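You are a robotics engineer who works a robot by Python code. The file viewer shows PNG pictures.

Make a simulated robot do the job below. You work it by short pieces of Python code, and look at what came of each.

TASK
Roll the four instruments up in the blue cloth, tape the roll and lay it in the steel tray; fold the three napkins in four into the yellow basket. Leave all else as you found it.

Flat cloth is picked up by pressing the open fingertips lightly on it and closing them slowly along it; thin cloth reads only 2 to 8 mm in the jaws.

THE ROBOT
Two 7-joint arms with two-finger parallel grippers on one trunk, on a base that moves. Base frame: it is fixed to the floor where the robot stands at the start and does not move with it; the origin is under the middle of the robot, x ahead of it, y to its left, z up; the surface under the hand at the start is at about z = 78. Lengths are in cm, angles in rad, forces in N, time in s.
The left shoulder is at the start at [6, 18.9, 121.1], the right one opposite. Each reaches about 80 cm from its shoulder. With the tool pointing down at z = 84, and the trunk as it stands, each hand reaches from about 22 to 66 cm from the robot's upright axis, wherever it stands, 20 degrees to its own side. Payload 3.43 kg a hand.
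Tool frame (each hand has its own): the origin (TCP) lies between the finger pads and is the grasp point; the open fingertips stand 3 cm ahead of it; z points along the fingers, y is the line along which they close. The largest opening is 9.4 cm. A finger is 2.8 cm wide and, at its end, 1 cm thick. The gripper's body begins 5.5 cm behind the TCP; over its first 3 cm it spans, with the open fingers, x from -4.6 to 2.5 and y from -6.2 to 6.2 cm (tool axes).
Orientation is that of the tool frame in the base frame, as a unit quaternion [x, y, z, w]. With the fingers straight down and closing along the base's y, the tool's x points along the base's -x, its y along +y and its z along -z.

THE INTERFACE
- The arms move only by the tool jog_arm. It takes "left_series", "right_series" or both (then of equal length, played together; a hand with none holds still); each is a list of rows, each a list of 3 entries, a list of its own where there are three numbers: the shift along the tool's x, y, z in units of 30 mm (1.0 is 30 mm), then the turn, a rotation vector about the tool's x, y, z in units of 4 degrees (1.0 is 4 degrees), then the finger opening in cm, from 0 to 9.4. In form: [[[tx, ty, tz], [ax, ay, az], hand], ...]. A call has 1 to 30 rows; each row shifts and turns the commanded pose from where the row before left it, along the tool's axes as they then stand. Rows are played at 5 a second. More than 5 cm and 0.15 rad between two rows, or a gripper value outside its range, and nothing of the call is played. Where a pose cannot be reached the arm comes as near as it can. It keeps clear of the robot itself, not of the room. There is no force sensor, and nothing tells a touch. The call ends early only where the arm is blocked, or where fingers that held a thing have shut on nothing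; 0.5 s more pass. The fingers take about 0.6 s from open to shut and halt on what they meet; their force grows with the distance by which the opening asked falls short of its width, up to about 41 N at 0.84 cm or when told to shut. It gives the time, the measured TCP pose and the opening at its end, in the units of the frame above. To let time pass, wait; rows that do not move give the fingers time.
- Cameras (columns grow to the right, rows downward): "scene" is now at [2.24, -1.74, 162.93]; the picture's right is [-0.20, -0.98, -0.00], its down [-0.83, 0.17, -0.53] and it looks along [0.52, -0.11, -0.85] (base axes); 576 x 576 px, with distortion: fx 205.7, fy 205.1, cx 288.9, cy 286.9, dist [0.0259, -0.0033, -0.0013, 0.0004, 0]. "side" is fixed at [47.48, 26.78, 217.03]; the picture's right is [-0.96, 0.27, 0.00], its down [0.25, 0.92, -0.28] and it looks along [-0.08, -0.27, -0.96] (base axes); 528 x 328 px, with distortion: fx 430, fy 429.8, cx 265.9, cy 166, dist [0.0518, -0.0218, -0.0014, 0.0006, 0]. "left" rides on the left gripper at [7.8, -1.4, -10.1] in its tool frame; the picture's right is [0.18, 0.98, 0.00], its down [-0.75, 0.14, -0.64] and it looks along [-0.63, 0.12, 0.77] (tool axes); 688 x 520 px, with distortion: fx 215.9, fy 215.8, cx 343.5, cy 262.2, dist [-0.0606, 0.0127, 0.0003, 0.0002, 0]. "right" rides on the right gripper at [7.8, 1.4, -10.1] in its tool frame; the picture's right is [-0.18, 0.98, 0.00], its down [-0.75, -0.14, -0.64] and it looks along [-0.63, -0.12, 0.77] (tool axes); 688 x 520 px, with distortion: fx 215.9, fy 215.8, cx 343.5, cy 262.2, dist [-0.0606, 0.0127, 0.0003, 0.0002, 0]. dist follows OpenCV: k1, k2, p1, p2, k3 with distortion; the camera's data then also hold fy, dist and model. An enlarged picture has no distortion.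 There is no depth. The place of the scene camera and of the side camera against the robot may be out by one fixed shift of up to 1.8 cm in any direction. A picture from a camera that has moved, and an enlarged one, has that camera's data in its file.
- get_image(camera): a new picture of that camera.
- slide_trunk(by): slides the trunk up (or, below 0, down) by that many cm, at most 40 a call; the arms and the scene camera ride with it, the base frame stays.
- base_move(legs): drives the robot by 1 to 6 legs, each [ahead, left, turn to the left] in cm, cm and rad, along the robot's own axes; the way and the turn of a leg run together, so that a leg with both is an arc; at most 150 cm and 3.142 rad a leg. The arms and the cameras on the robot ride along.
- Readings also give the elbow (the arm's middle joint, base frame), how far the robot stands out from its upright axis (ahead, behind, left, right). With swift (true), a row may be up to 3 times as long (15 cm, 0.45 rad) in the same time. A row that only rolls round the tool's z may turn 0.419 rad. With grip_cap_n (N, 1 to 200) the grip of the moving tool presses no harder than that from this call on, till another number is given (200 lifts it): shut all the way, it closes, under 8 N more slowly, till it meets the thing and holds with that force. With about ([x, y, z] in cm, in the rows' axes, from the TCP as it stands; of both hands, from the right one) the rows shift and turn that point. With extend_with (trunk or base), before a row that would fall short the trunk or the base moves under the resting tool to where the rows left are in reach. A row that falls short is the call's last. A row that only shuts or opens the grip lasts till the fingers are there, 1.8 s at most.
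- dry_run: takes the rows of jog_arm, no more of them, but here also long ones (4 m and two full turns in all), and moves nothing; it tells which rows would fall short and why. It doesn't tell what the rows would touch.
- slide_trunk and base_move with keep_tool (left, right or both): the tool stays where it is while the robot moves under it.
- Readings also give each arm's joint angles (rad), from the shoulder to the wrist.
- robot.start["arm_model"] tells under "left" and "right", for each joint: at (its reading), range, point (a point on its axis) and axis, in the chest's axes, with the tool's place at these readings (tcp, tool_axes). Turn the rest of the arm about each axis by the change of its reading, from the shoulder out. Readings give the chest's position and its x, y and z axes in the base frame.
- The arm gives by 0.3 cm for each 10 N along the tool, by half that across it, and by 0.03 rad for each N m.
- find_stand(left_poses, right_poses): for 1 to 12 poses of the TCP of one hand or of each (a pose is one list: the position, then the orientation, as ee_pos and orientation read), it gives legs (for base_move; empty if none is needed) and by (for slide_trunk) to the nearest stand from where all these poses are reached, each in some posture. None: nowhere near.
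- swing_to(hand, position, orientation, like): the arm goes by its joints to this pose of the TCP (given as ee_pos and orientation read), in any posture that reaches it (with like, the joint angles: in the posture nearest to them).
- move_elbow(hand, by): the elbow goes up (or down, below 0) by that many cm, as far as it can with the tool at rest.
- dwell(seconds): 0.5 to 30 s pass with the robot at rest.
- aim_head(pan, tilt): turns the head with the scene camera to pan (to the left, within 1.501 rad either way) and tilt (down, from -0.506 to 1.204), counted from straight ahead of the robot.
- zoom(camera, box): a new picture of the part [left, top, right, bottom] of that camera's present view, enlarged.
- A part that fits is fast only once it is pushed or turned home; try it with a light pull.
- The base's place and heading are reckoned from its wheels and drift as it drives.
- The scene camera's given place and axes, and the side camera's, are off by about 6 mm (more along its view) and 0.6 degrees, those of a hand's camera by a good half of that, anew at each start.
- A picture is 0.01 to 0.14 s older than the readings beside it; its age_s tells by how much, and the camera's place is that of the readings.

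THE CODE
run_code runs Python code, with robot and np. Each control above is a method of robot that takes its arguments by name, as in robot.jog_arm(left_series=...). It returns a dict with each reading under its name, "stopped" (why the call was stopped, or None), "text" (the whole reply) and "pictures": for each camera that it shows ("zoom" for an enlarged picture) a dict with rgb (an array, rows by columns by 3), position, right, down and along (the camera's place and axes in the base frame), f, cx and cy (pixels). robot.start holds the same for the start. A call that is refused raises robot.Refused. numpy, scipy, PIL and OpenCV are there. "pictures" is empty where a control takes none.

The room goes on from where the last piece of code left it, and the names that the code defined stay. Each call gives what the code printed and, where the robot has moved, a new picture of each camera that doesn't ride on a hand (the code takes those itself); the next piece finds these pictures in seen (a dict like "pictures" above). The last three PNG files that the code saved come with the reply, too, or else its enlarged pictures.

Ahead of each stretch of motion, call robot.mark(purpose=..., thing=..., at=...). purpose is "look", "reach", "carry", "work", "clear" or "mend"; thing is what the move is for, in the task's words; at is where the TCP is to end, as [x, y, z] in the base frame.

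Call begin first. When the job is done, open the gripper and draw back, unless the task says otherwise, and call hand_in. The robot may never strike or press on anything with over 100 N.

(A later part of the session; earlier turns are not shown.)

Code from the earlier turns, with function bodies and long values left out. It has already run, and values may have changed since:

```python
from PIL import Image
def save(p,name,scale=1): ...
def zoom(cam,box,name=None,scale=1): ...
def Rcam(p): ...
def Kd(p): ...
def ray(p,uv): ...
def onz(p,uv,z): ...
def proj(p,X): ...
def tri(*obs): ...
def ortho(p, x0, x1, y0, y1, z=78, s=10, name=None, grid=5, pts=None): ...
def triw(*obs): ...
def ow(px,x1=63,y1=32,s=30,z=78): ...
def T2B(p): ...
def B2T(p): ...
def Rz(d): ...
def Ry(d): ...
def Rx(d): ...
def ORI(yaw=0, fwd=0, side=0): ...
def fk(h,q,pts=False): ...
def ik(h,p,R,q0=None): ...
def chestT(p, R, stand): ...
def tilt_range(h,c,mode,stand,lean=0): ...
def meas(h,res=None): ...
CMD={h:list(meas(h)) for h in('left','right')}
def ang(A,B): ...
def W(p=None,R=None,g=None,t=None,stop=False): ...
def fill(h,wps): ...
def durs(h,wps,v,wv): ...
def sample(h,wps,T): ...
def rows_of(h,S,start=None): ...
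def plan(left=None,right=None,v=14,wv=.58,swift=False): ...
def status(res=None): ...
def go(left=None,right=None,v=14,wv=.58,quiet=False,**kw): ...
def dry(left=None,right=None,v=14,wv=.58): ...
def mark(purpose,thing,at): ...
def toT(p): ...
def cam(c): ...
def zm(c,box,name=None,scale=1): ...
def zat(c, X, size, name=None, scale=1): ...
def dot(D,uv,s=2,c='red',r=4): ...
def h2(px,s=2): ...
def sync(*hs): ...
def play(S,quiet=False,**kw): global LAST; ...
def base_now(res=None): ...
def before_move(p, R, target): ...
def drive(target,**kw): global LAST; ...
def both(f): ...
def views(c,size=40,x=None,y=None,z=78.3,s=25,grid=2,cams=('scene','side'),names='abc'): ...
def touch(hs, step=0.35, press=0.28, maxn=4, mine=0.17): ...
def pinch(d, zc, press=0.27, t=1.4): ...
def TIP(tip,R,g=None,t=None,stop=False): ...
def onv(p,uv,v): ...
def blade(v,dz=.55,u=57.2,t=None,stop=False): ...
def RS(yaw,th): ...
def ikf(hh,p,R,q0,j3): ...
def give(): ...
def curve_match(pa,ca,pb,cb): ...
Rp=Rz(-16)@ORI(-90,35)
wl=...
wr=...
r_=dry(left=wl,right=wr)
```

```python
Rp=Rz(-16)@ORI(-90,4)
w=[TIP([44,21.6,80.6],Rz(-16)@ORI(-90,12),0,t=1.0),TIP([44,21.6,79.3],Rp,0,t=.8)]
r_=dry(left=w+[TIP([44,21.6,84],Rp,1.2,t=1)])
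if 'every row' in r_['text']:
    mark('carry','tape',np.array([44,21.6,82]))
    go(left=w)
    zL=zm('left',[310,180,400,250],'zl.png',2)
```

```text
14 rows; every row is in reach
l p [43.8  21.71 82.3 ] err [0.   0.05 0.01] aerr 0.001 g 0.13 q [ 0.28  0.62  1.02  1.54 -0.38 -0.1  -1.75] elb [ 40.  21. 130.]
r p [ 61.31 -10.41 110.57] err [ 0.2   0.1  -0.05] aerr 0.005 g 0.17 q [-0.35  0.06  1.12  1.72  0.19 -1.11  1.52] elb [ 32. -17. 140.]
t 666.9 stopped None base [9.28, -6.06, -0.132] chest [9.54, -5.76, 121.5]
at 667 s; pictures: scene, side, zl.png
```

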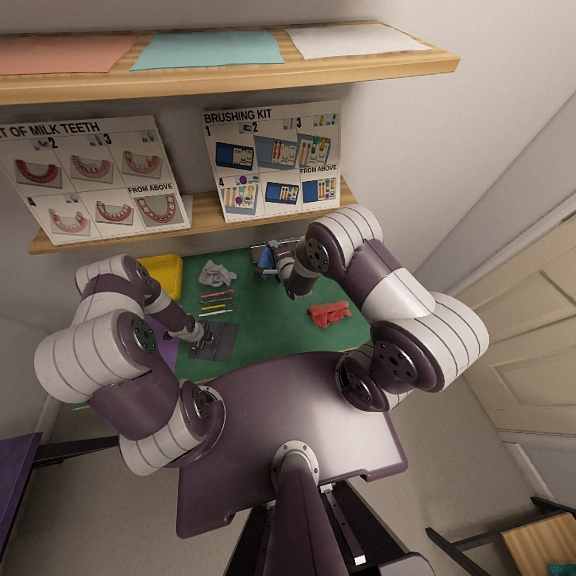

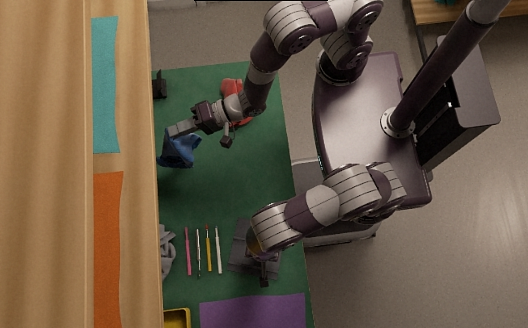

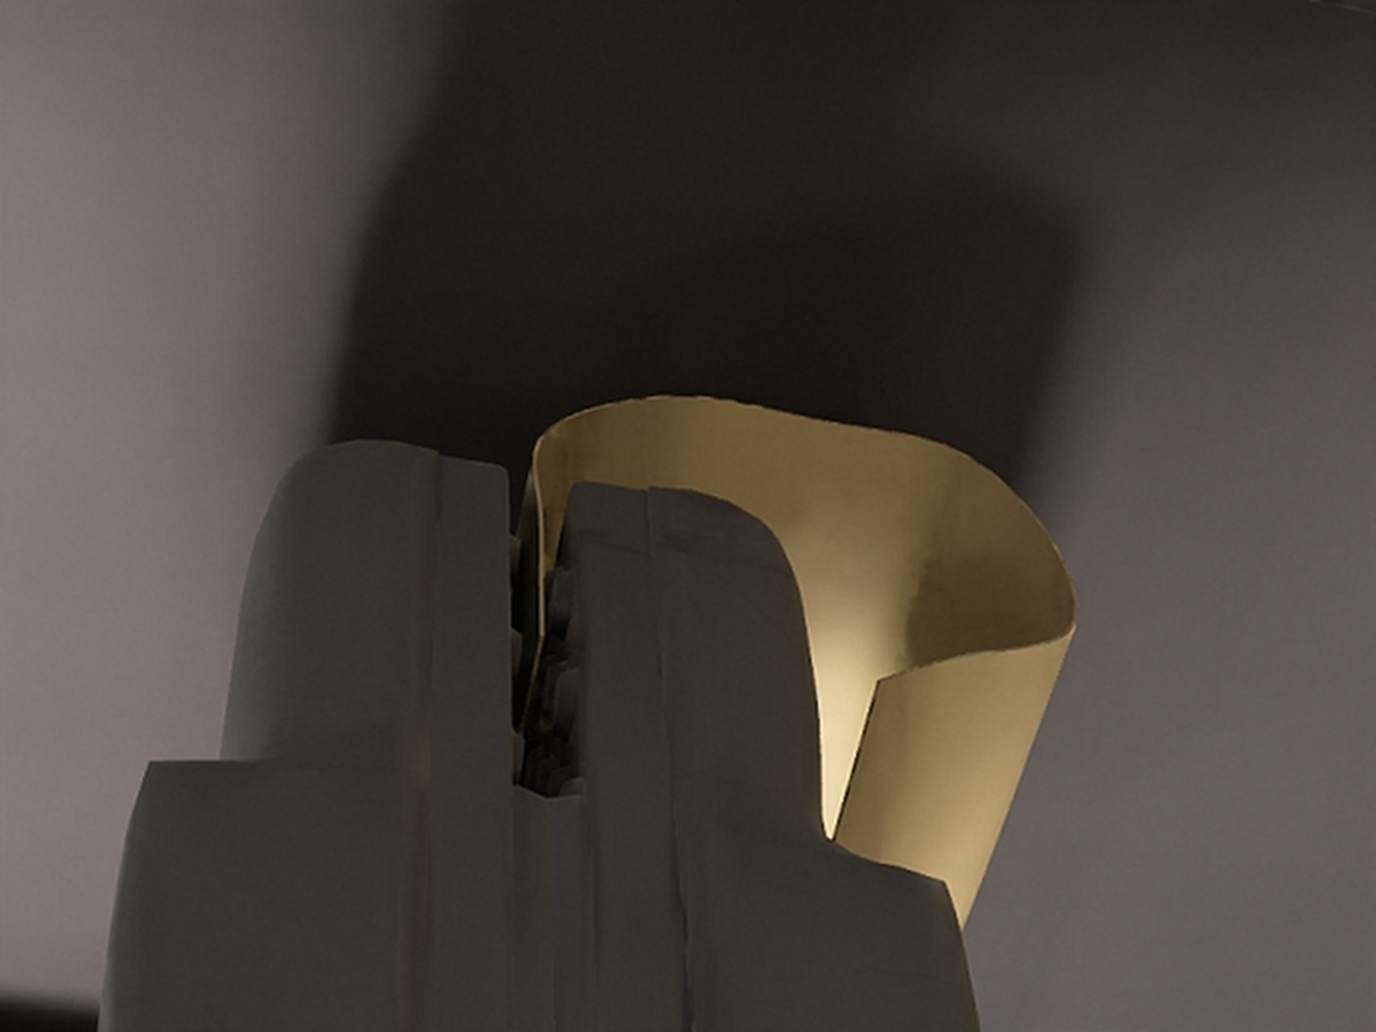

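```python
mark('clear','tape',np.array([44,21.6,86]))
go(left=[TIP(np.array([44,21.6,79.3])-.2*Rp[:,1],Rp,1.2,t=.6),W(t=.4)],quiet=True);print(give())
zL=zm('left',[310,180,400,250],'zl.png',2)
zS=zat('scene',[46,21,80],12,'zs.png',1)
```

```text
([array([-0.03,  0.04,  0.02]), array([ 0.2 ,  0.1 , -0.05])], 1.19, 0.17)
at 668 s; pictures: scene, side, zl.png, zs.png
```

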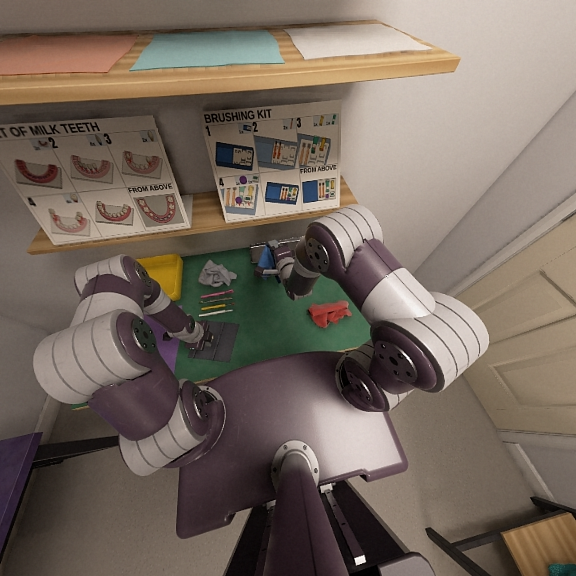

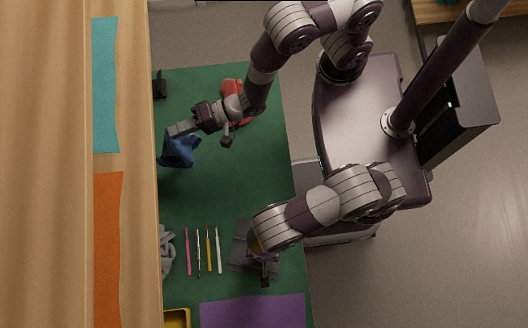

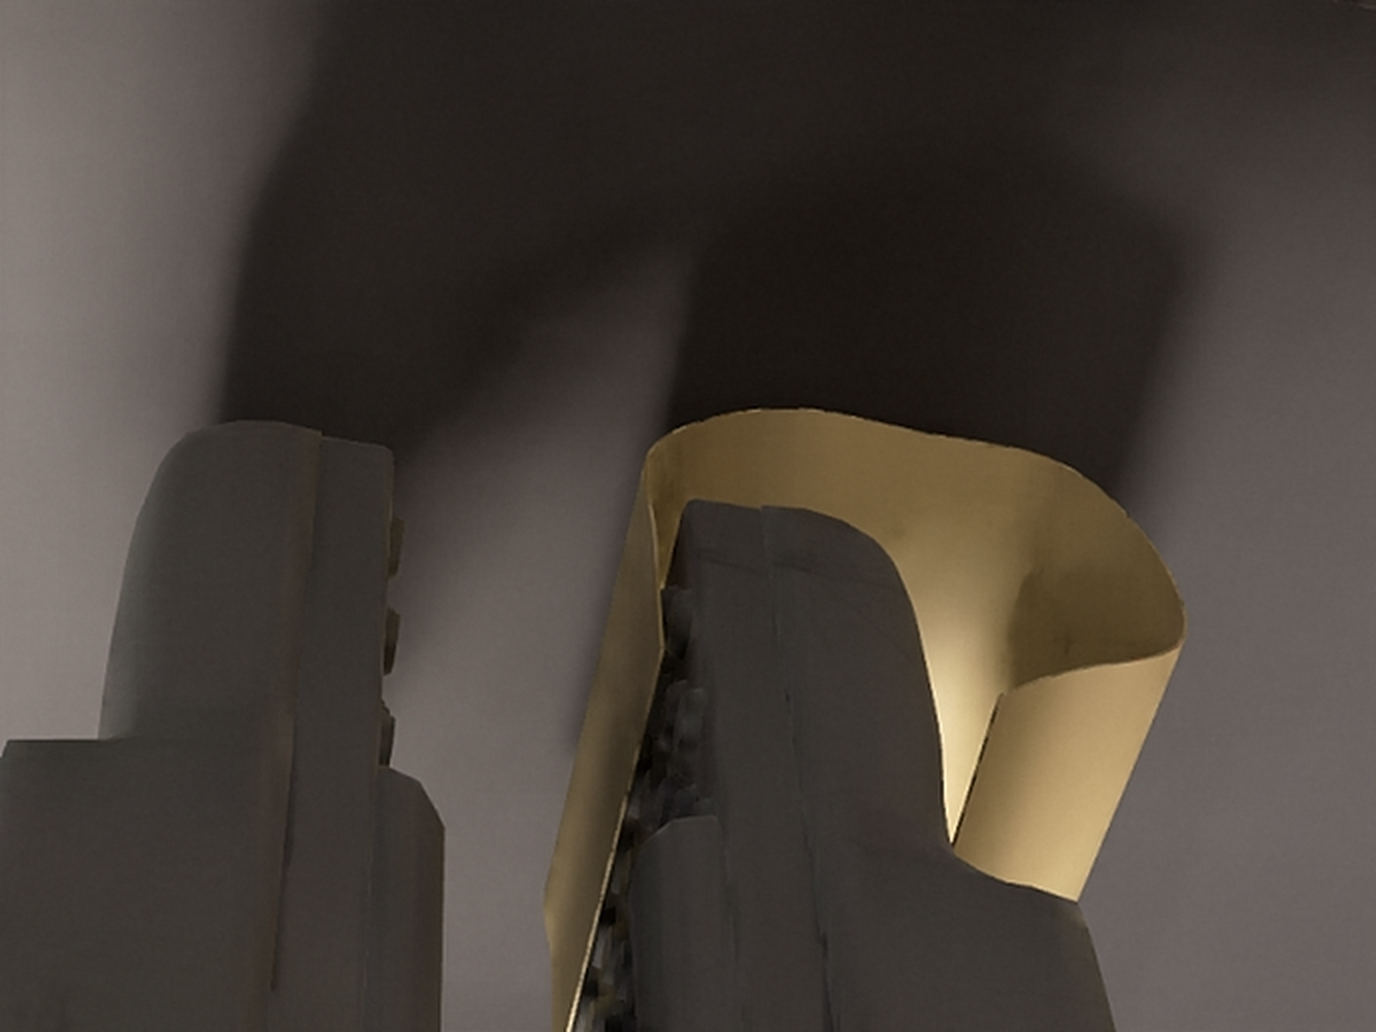

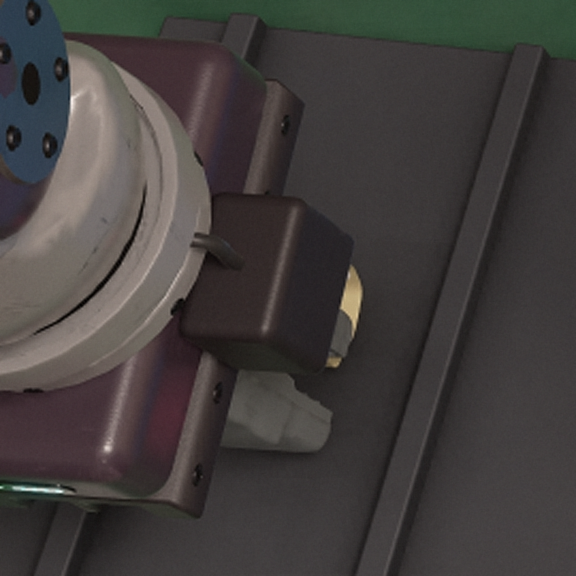

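```python
go(left=[W(CMD['left'][0]+[0,0,1.5],Rp,1.2,t=.8)],quiet=True)
zL=zm('left',[300,170,410,255],'zl.png',2)
```

```text
at 669 s; pictures: scene, side, zl.png
```

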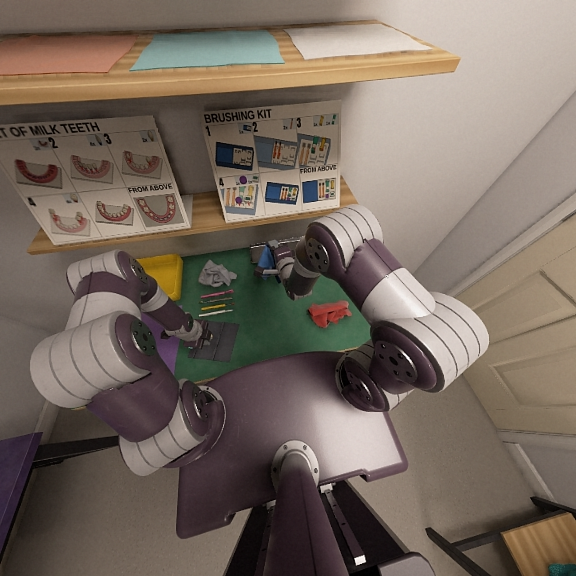

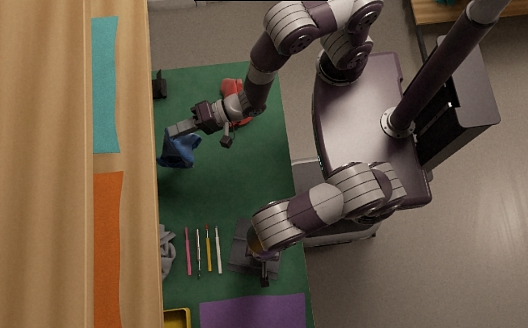

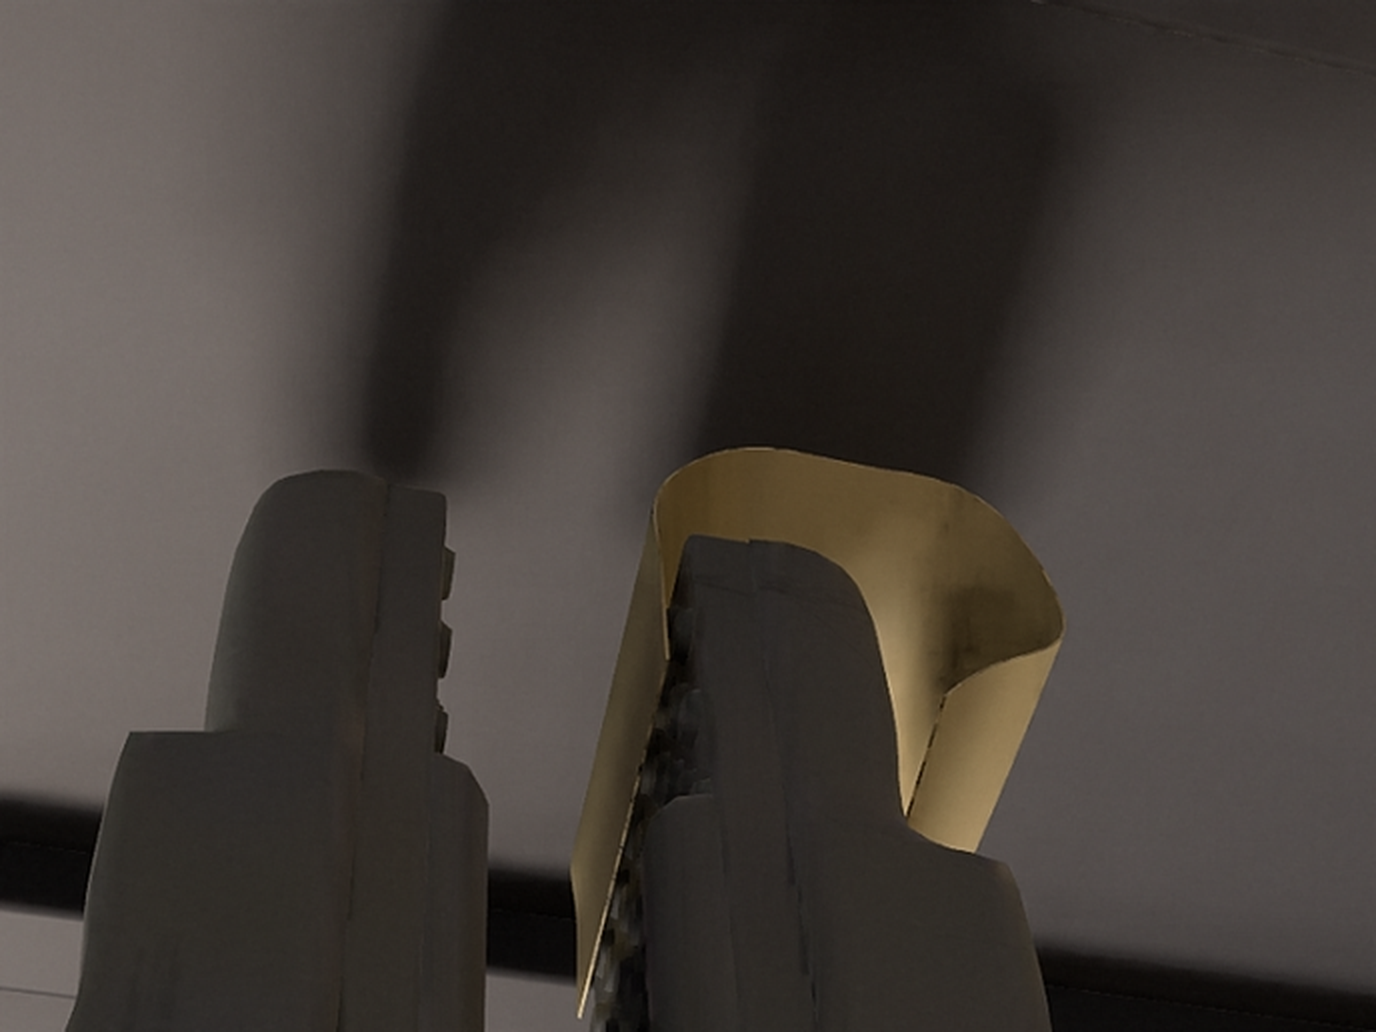

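```python
mark('mend','tape',[50,14,95])
w=[W(CMD['left'][0]+[0,0,1.5],Rp,0,t=.6),TIP([47,15.5,88],ORI(-97,2),0,t=1.0),TIP([52,13,93],ORI(-90,0),0,t=1.0)]
r_=dry(left=w)
if 'every row' in r_['text']:
    go(left=w)
    pL=cam('left');Image.fromarray(pL['rgb']).resize((1376,1040),Image.LANCZOS).save('l.png')
    zR=zm('right',[90,130,370,340],'zr.png',2)
    zD=zat('side',[64,-10,95],30,'zd.png',2)
```

```text
13 rows; every row is in reach
l p [51.95 13.09 96.05] err [-0.05  0.09  0.05] aerr 0.005 g 0.13 q [-0.04  0.85 -0.13  2.14  0.01  0.28 -1.55] elb [ 41.  14. 142.]
r p [ 61.37 -10.44 110.59] err [ 0.26  0.07 -0.03] aerr 0.005 g 0.17 q [-0.35  0.06  1.11  1.72  0.19 -1.11  1.52] elb [ 32. -17. 140.]
t 672.8 stopped None base [9.28, -6.06, -0.132] chest [9.56, -5.78, 121.52]
at 673 s; pictures: scene, side, l.png, zr.png, zd.png
```

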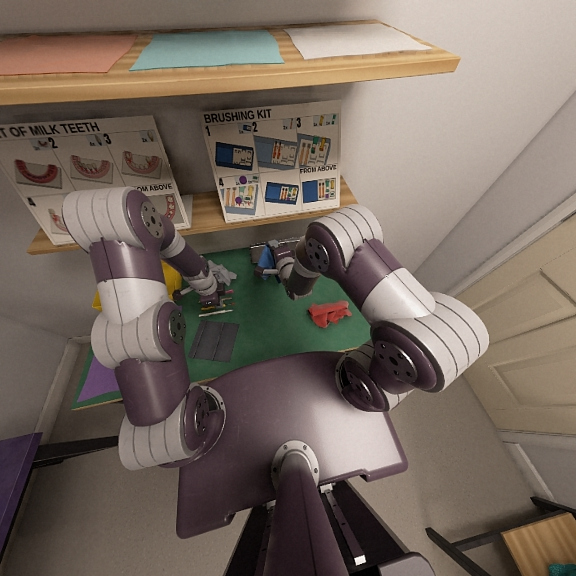

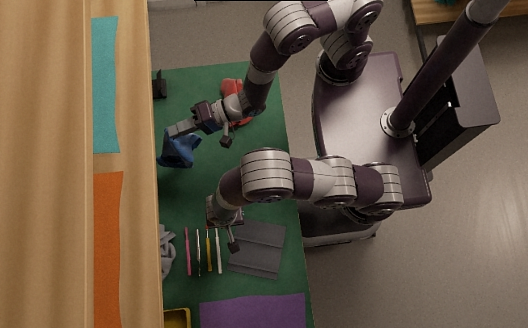

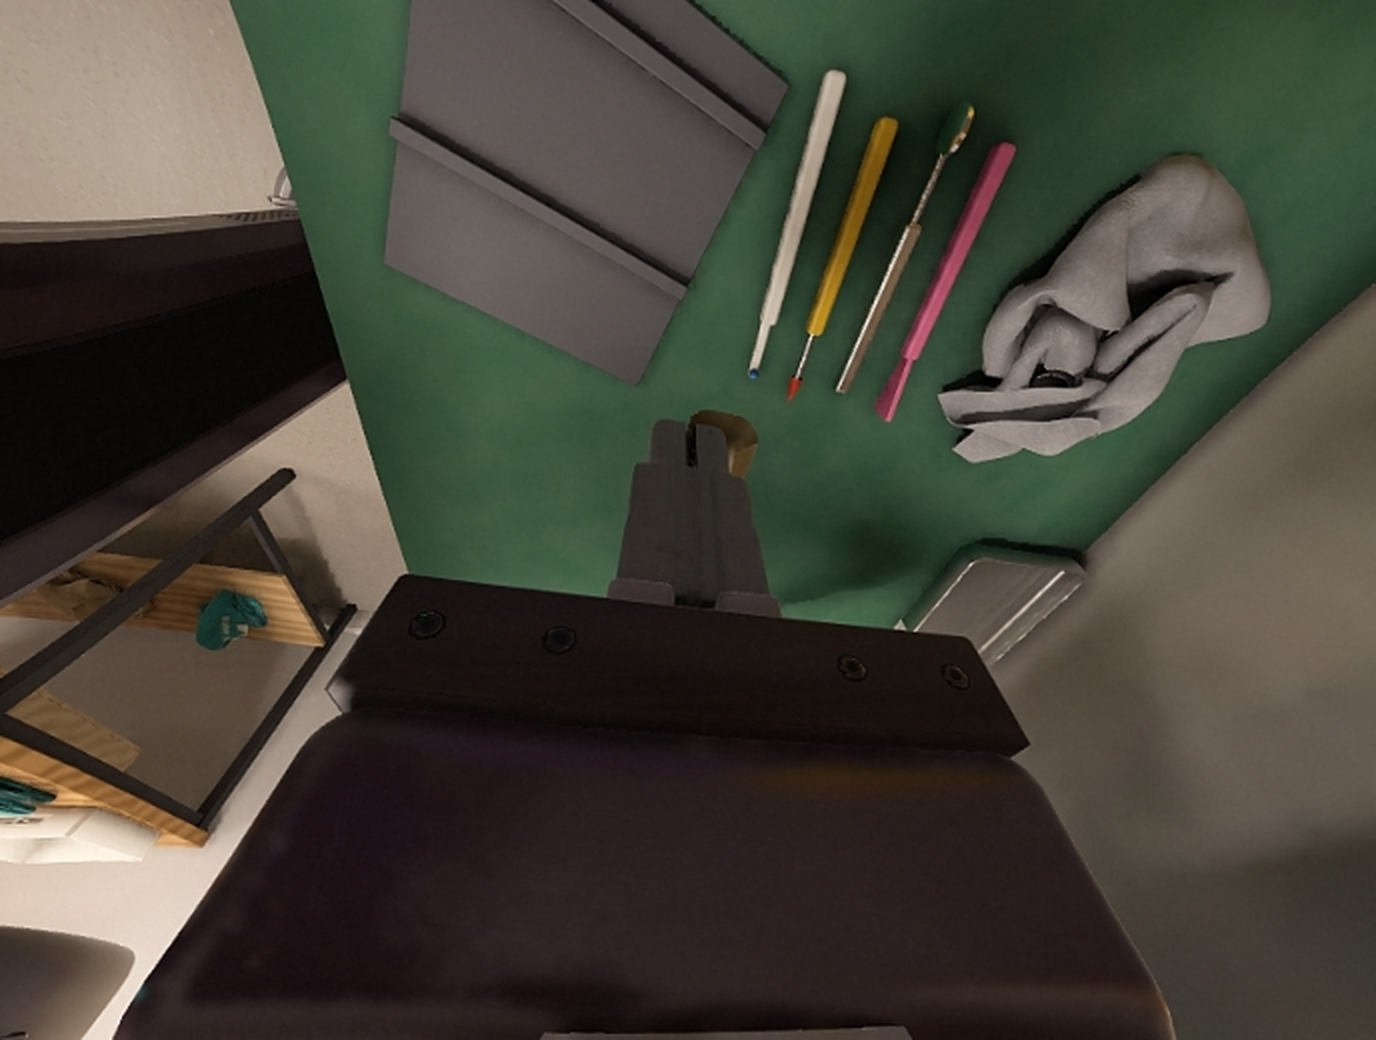

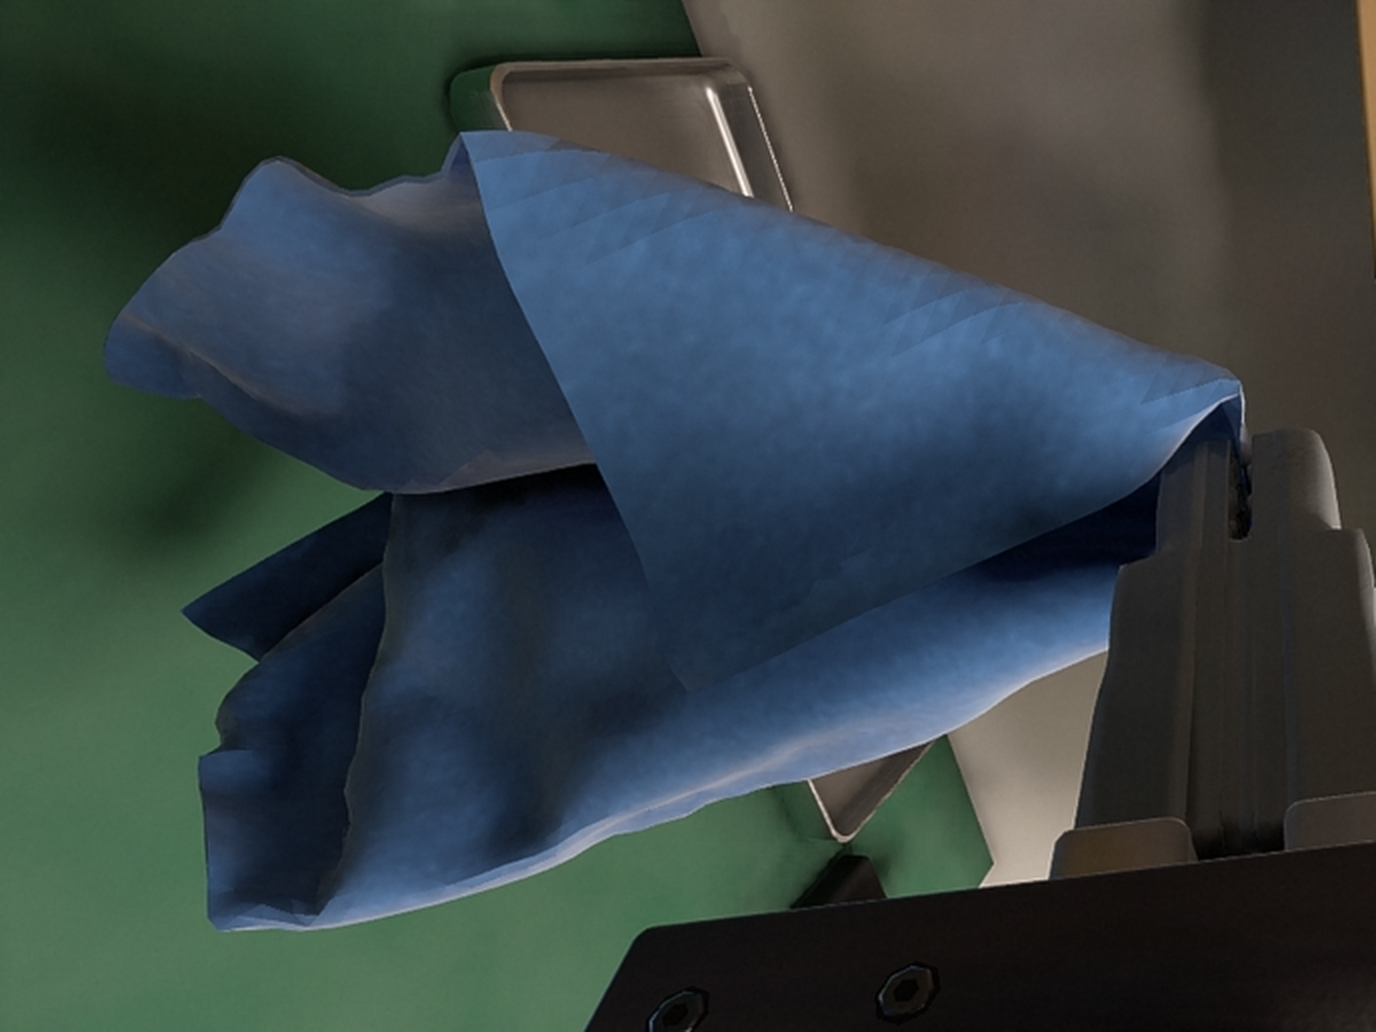

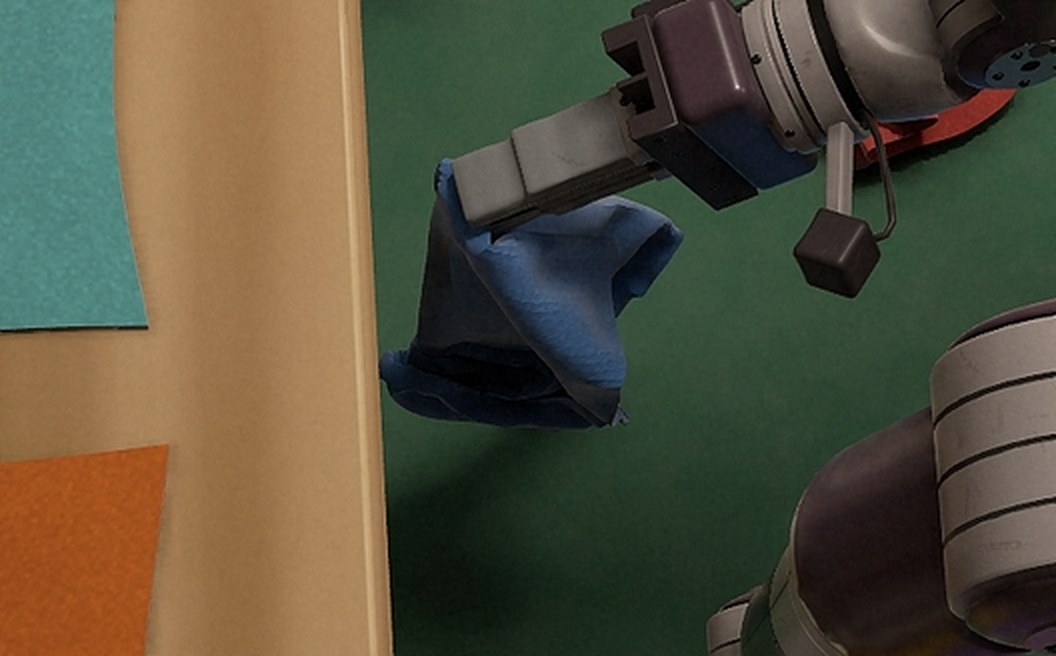

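```python
w=[TIP([53,-9,109],Rz(28)@ORI(-90,72),0,t=1.4,stop=True),TIP([55,-9,104],Rz(22)@ORI(-90,70),0,t=.8),TIP([62,-9,93],Rz(12)@ORI(-90,62),0,t=1.2),TIP([74,-9,82],Rz(5)@ORI(-90,52),0,t=1.4,stop=True),TIP([74.5,-9,82.5],Rz(5)@ORI(-90,52),2.4,t=.6),TIP([72,-10,88],Rz(10)@ORI(-90,56),3,t=.8)]
r_=dry(right=w)
if 'every row' in r_['text']:
    mark('mend','blue cloth',[71.6,-9,84])
    go(right=w);print(give())
    pS=cam('scene');ortho(pS,35,85,-35,15,z=79,s=20,name='o.png')
    pR=cam('right');Image.fromarray(pR['rgb']).resize((1376,1040),Image.LANCZOS).save('r.png')
```

```text
31 rows; every row is in reach
l p [51.96 13.14 95.99] err [-0.04  0.14 -0.01] aerr 0.005 g 0.13 q [-0.04  0.83 -0.11  2.14  0.01  0.28 -1.55] elb [ 41.  14. 142.]
r p [ 69.56 -10.47  89.58] err [ 0.01 -0.04 -0.1 ] aerr 0.008 g 2.97 q [-0.26  0.86  0.83  1.19  0.12 -0.71  1.54] elb [ 43. -16. 126.]
t 680.0 stopped None base [9.28, -6.06, -0.132] chest [9.63, -5.79, 121.3]
([array([-0.04,  0.14, -0.01]), array([ 0.01, -0.04, -0.1 ])], 0.13, 2.97)
at 680 s; pictures: scene, side, o.png, r.png
```

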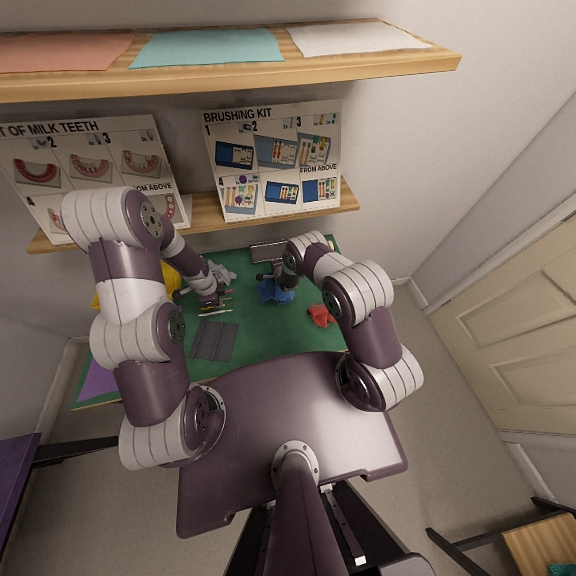

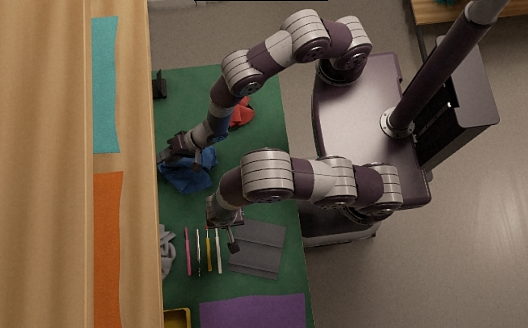

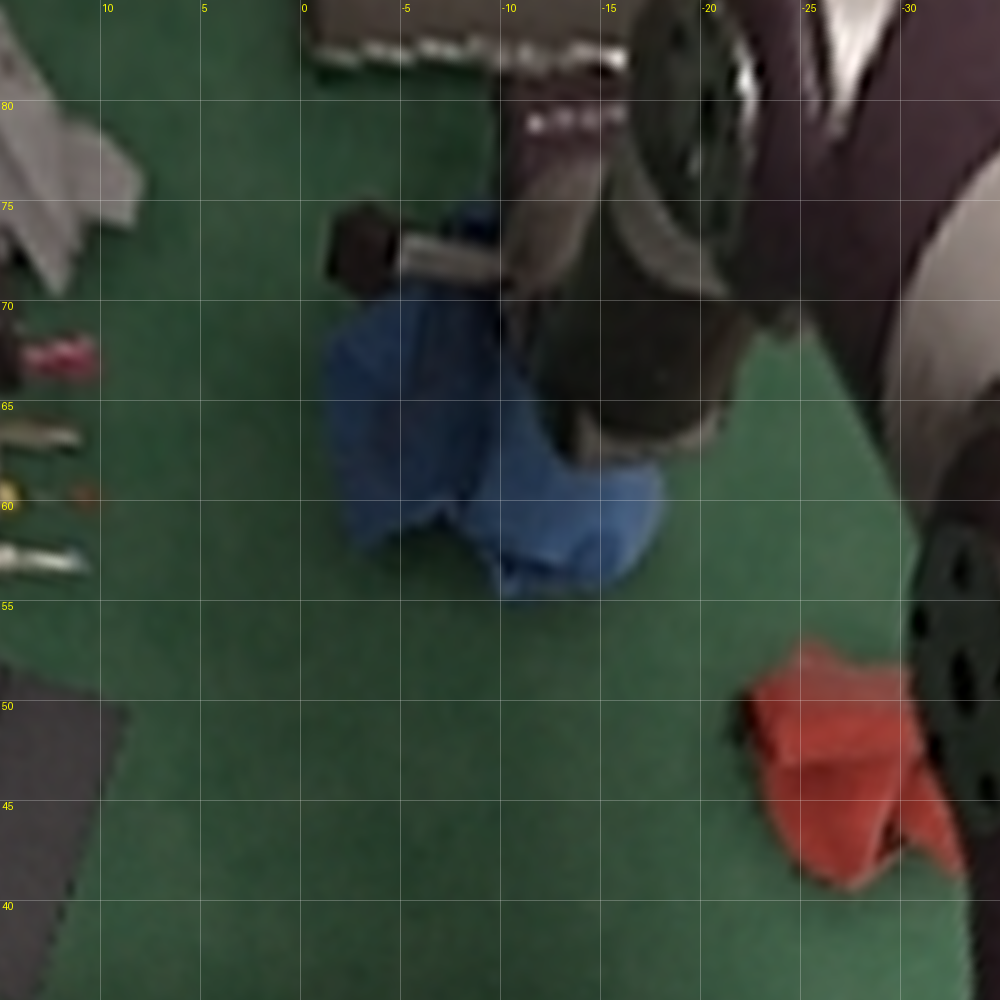

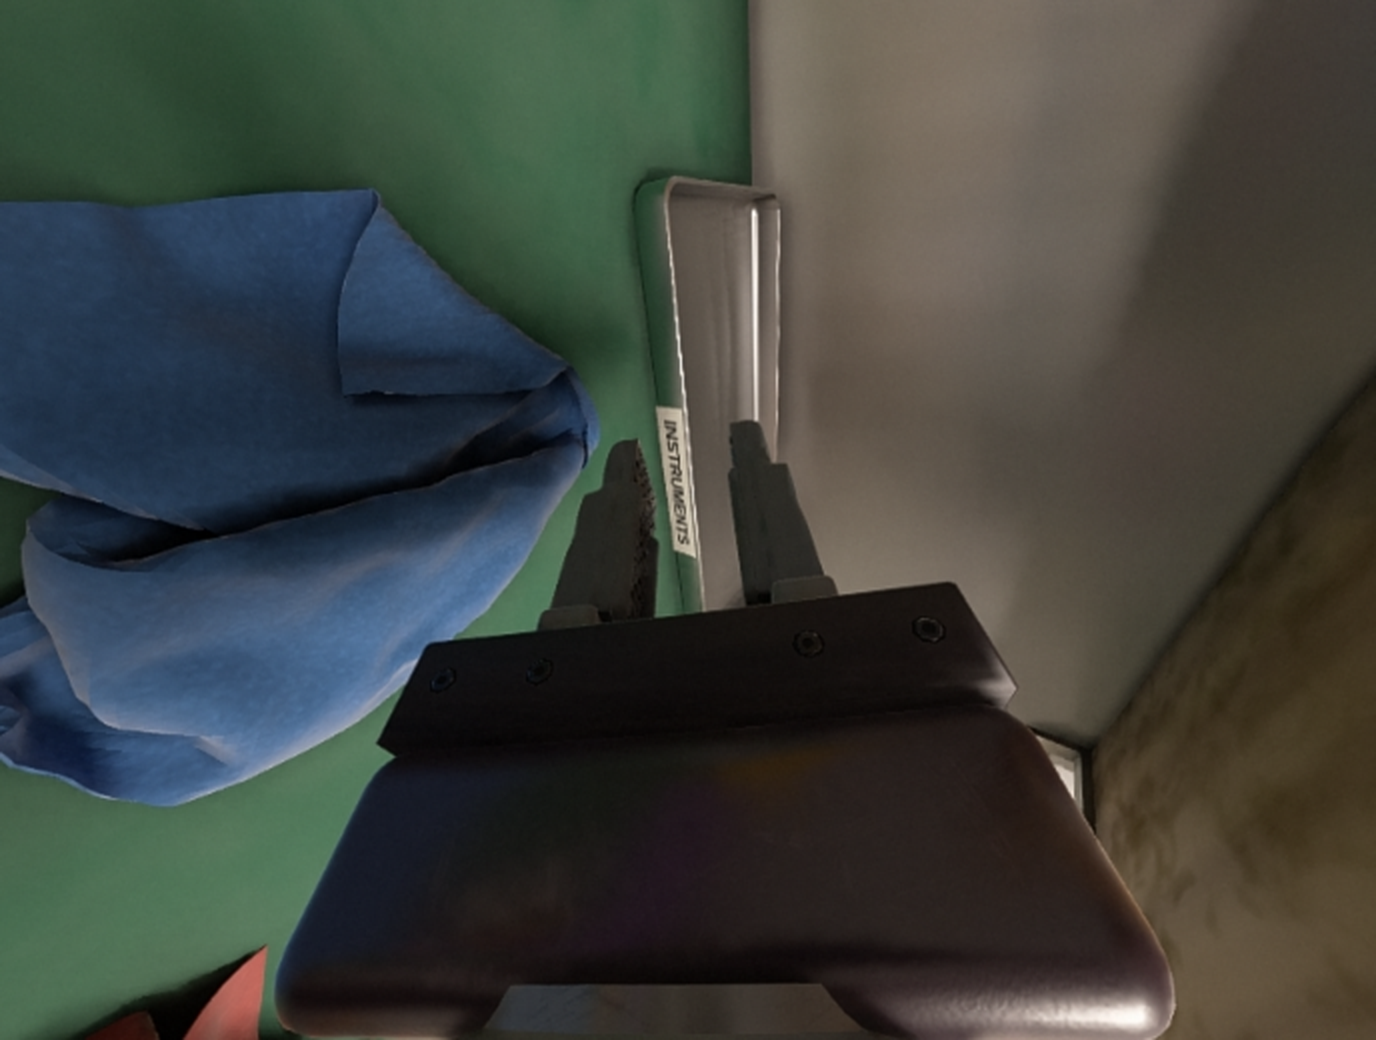

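```python
def frame(z,y):
    z=np.array(z,float);z/=np.linalg.norm(z);y=np.array(y,float);y-=z*(y@z);y/=np.linalg.norm(y);return np.c_[np.cross(y,z),y,z]
for tipL,hl,pl_ in [([54,-12,100],-66,64),([54,-14,99],-62,66),([56,-14,100],-55,68)]:
    tipL=np.array(tipL,float);Rl=Rz(hl)@ORI(90,pl_)
    zr=-Rl[:,0]*.75-Rl[:,2]*.66;zr[2]*=.5
    Rr=frame(zr,-Rl[:,1]);print('zr',Rr[:,2].round(2),'yr',Rr[:,1].round(2),'xr',Rr[:,0].round(2))
    hole=tipL+Rl@[1.15,1.9,-.3]
    # the right upper finger's leading corner (middle of its thickness) goes to the hole
    s=np.sign(-Rl[:,0]@Rr[:,0]);tipR=hole-Rr@[s*1.4,1.5+.5,0]
    print('corner sign',s,'tipR',tipR.round(1))
    wl=[TIP([53,4,97],ORI(-45,0,-4),0,t=1.4),TIP([54,-5,99],Rz(-75)@ORI(90,22),0,t=1.6),TIP(tipL,Rl,0,t=1.6)]
    wr=[TIP([62,-20,92],Rz(25)@ORI(-90,68),3,t=1.4),TIP(tipR+7*Rl[:,0]-4*Rr[:,2],Rz(-12)@Rr,3,t=1.6),TIP(tipR+4*Rl[:,0],Rr,3,t=1.6)]
    r_=dry(left=wl+[W(t=1)],right=wr+[TIP(tipR-1*Rl[:,0],Rr,3,t=1)])
```

```text
zr [0.46 0.88 0.15] yr [ 0.24 -0.29  0.93] xr [-0.85  0.39  0.34]
corner sign -1.0 tipR [ 50.8 -10.3  97. ]
28 rows; every row is in reach
zr [0.39 0.91 0.14] yr [ 0.24 -0.25  0.94] xr [-0.89  0.33  0.32]
corner sign -1.0 tipR [ 50.8 -12.7  96. ]
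28 rows; every row is in reach
zr [0.27 0.95 0.13] yr [ 0.25 -0.2   0.95] xr [-0.93  0.22  0.29]
corner sign -1.0 tipR [ 52.7 -13.1  96.9]
28 rows; every row is in reach
at 680 s; pictures: scene, side
```

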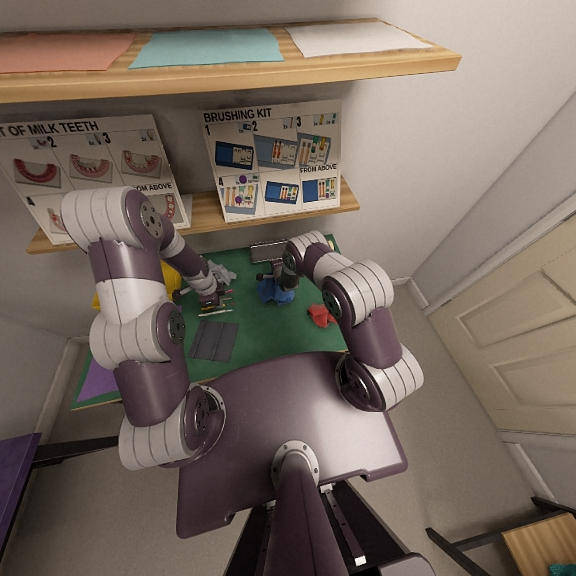

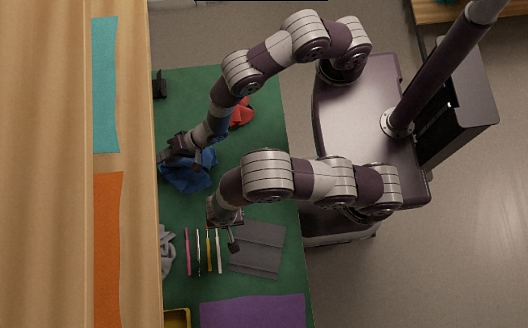

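```python
tipL=np.array([54,-14,99.]);Rl=Rz(-62)@ORI(90,66)
zr=-Rl[:,0]*.75-Rl[:,2]*.66;zr[2]*=.7
Rr=frame(zr,-Rl[:,1])
hole=tipL+Rl@[1.15,1.9,-.3];tipR=hole-Rr@[-1.4,2.0,0]
wl=[TIP([53,4,97],ORI(-45,0,-4),0,t=1.4),TIP([54,-5,99],Rz(-75)@ORI(90,22),0,t=1.6),TIP(tipL,Rl,0,t=1.6)]
wr=[TIP([61,-19,93],Rz(25)@ORI(-90,70),3,t=1.4),TIP(tipR+3*Rl[:,0]-6*Rr[:,2]+[0,0,1],Rz(-12)@Rr,3,t=1.6),TIP(tipR+3.5*Rl[:,0],Rr,3,t=1.6)]
r_=dry(left=wl,right=wr)
if 'every row' in r_['text']:
    mark('mend','tape',tipR+3.5*Rl[:,0]-3*Rr[:,2])
    go(left=wl,right=wr)
    zL=zm('left',[290,140,450,260],'zl.png',2)
    zR=zat('right',hole,10,'zr.png',2)
    zS=zat('scene',hole,14,'zs.png',1)
```

```text
23 rows; every row is in reach
l p [ 52.64 -11.51 100.23] err [-0.07  0.07  0.01] aerr 0.004 g 0.13 q [-0.33  0.13  1.45  1.26  2.25  0.94 -1.32] elb [ 33.   9. 133.]
r p [ 46.68 -16.81  95.41] err [0.14 0.12 0.02] aerr 0.009 g 2.97 q [ 0.49  1.03  1.04  1.22 -1.68 -1.74  1.75] elb [ 39. -35. 119.]
t 687.5 stopped None base [9.28, -6.06, -0.132] chest [9.52, -5.91, 121.3]
at 688 s; pictures: scene, side, zl.png, zr.png, zs.png
```

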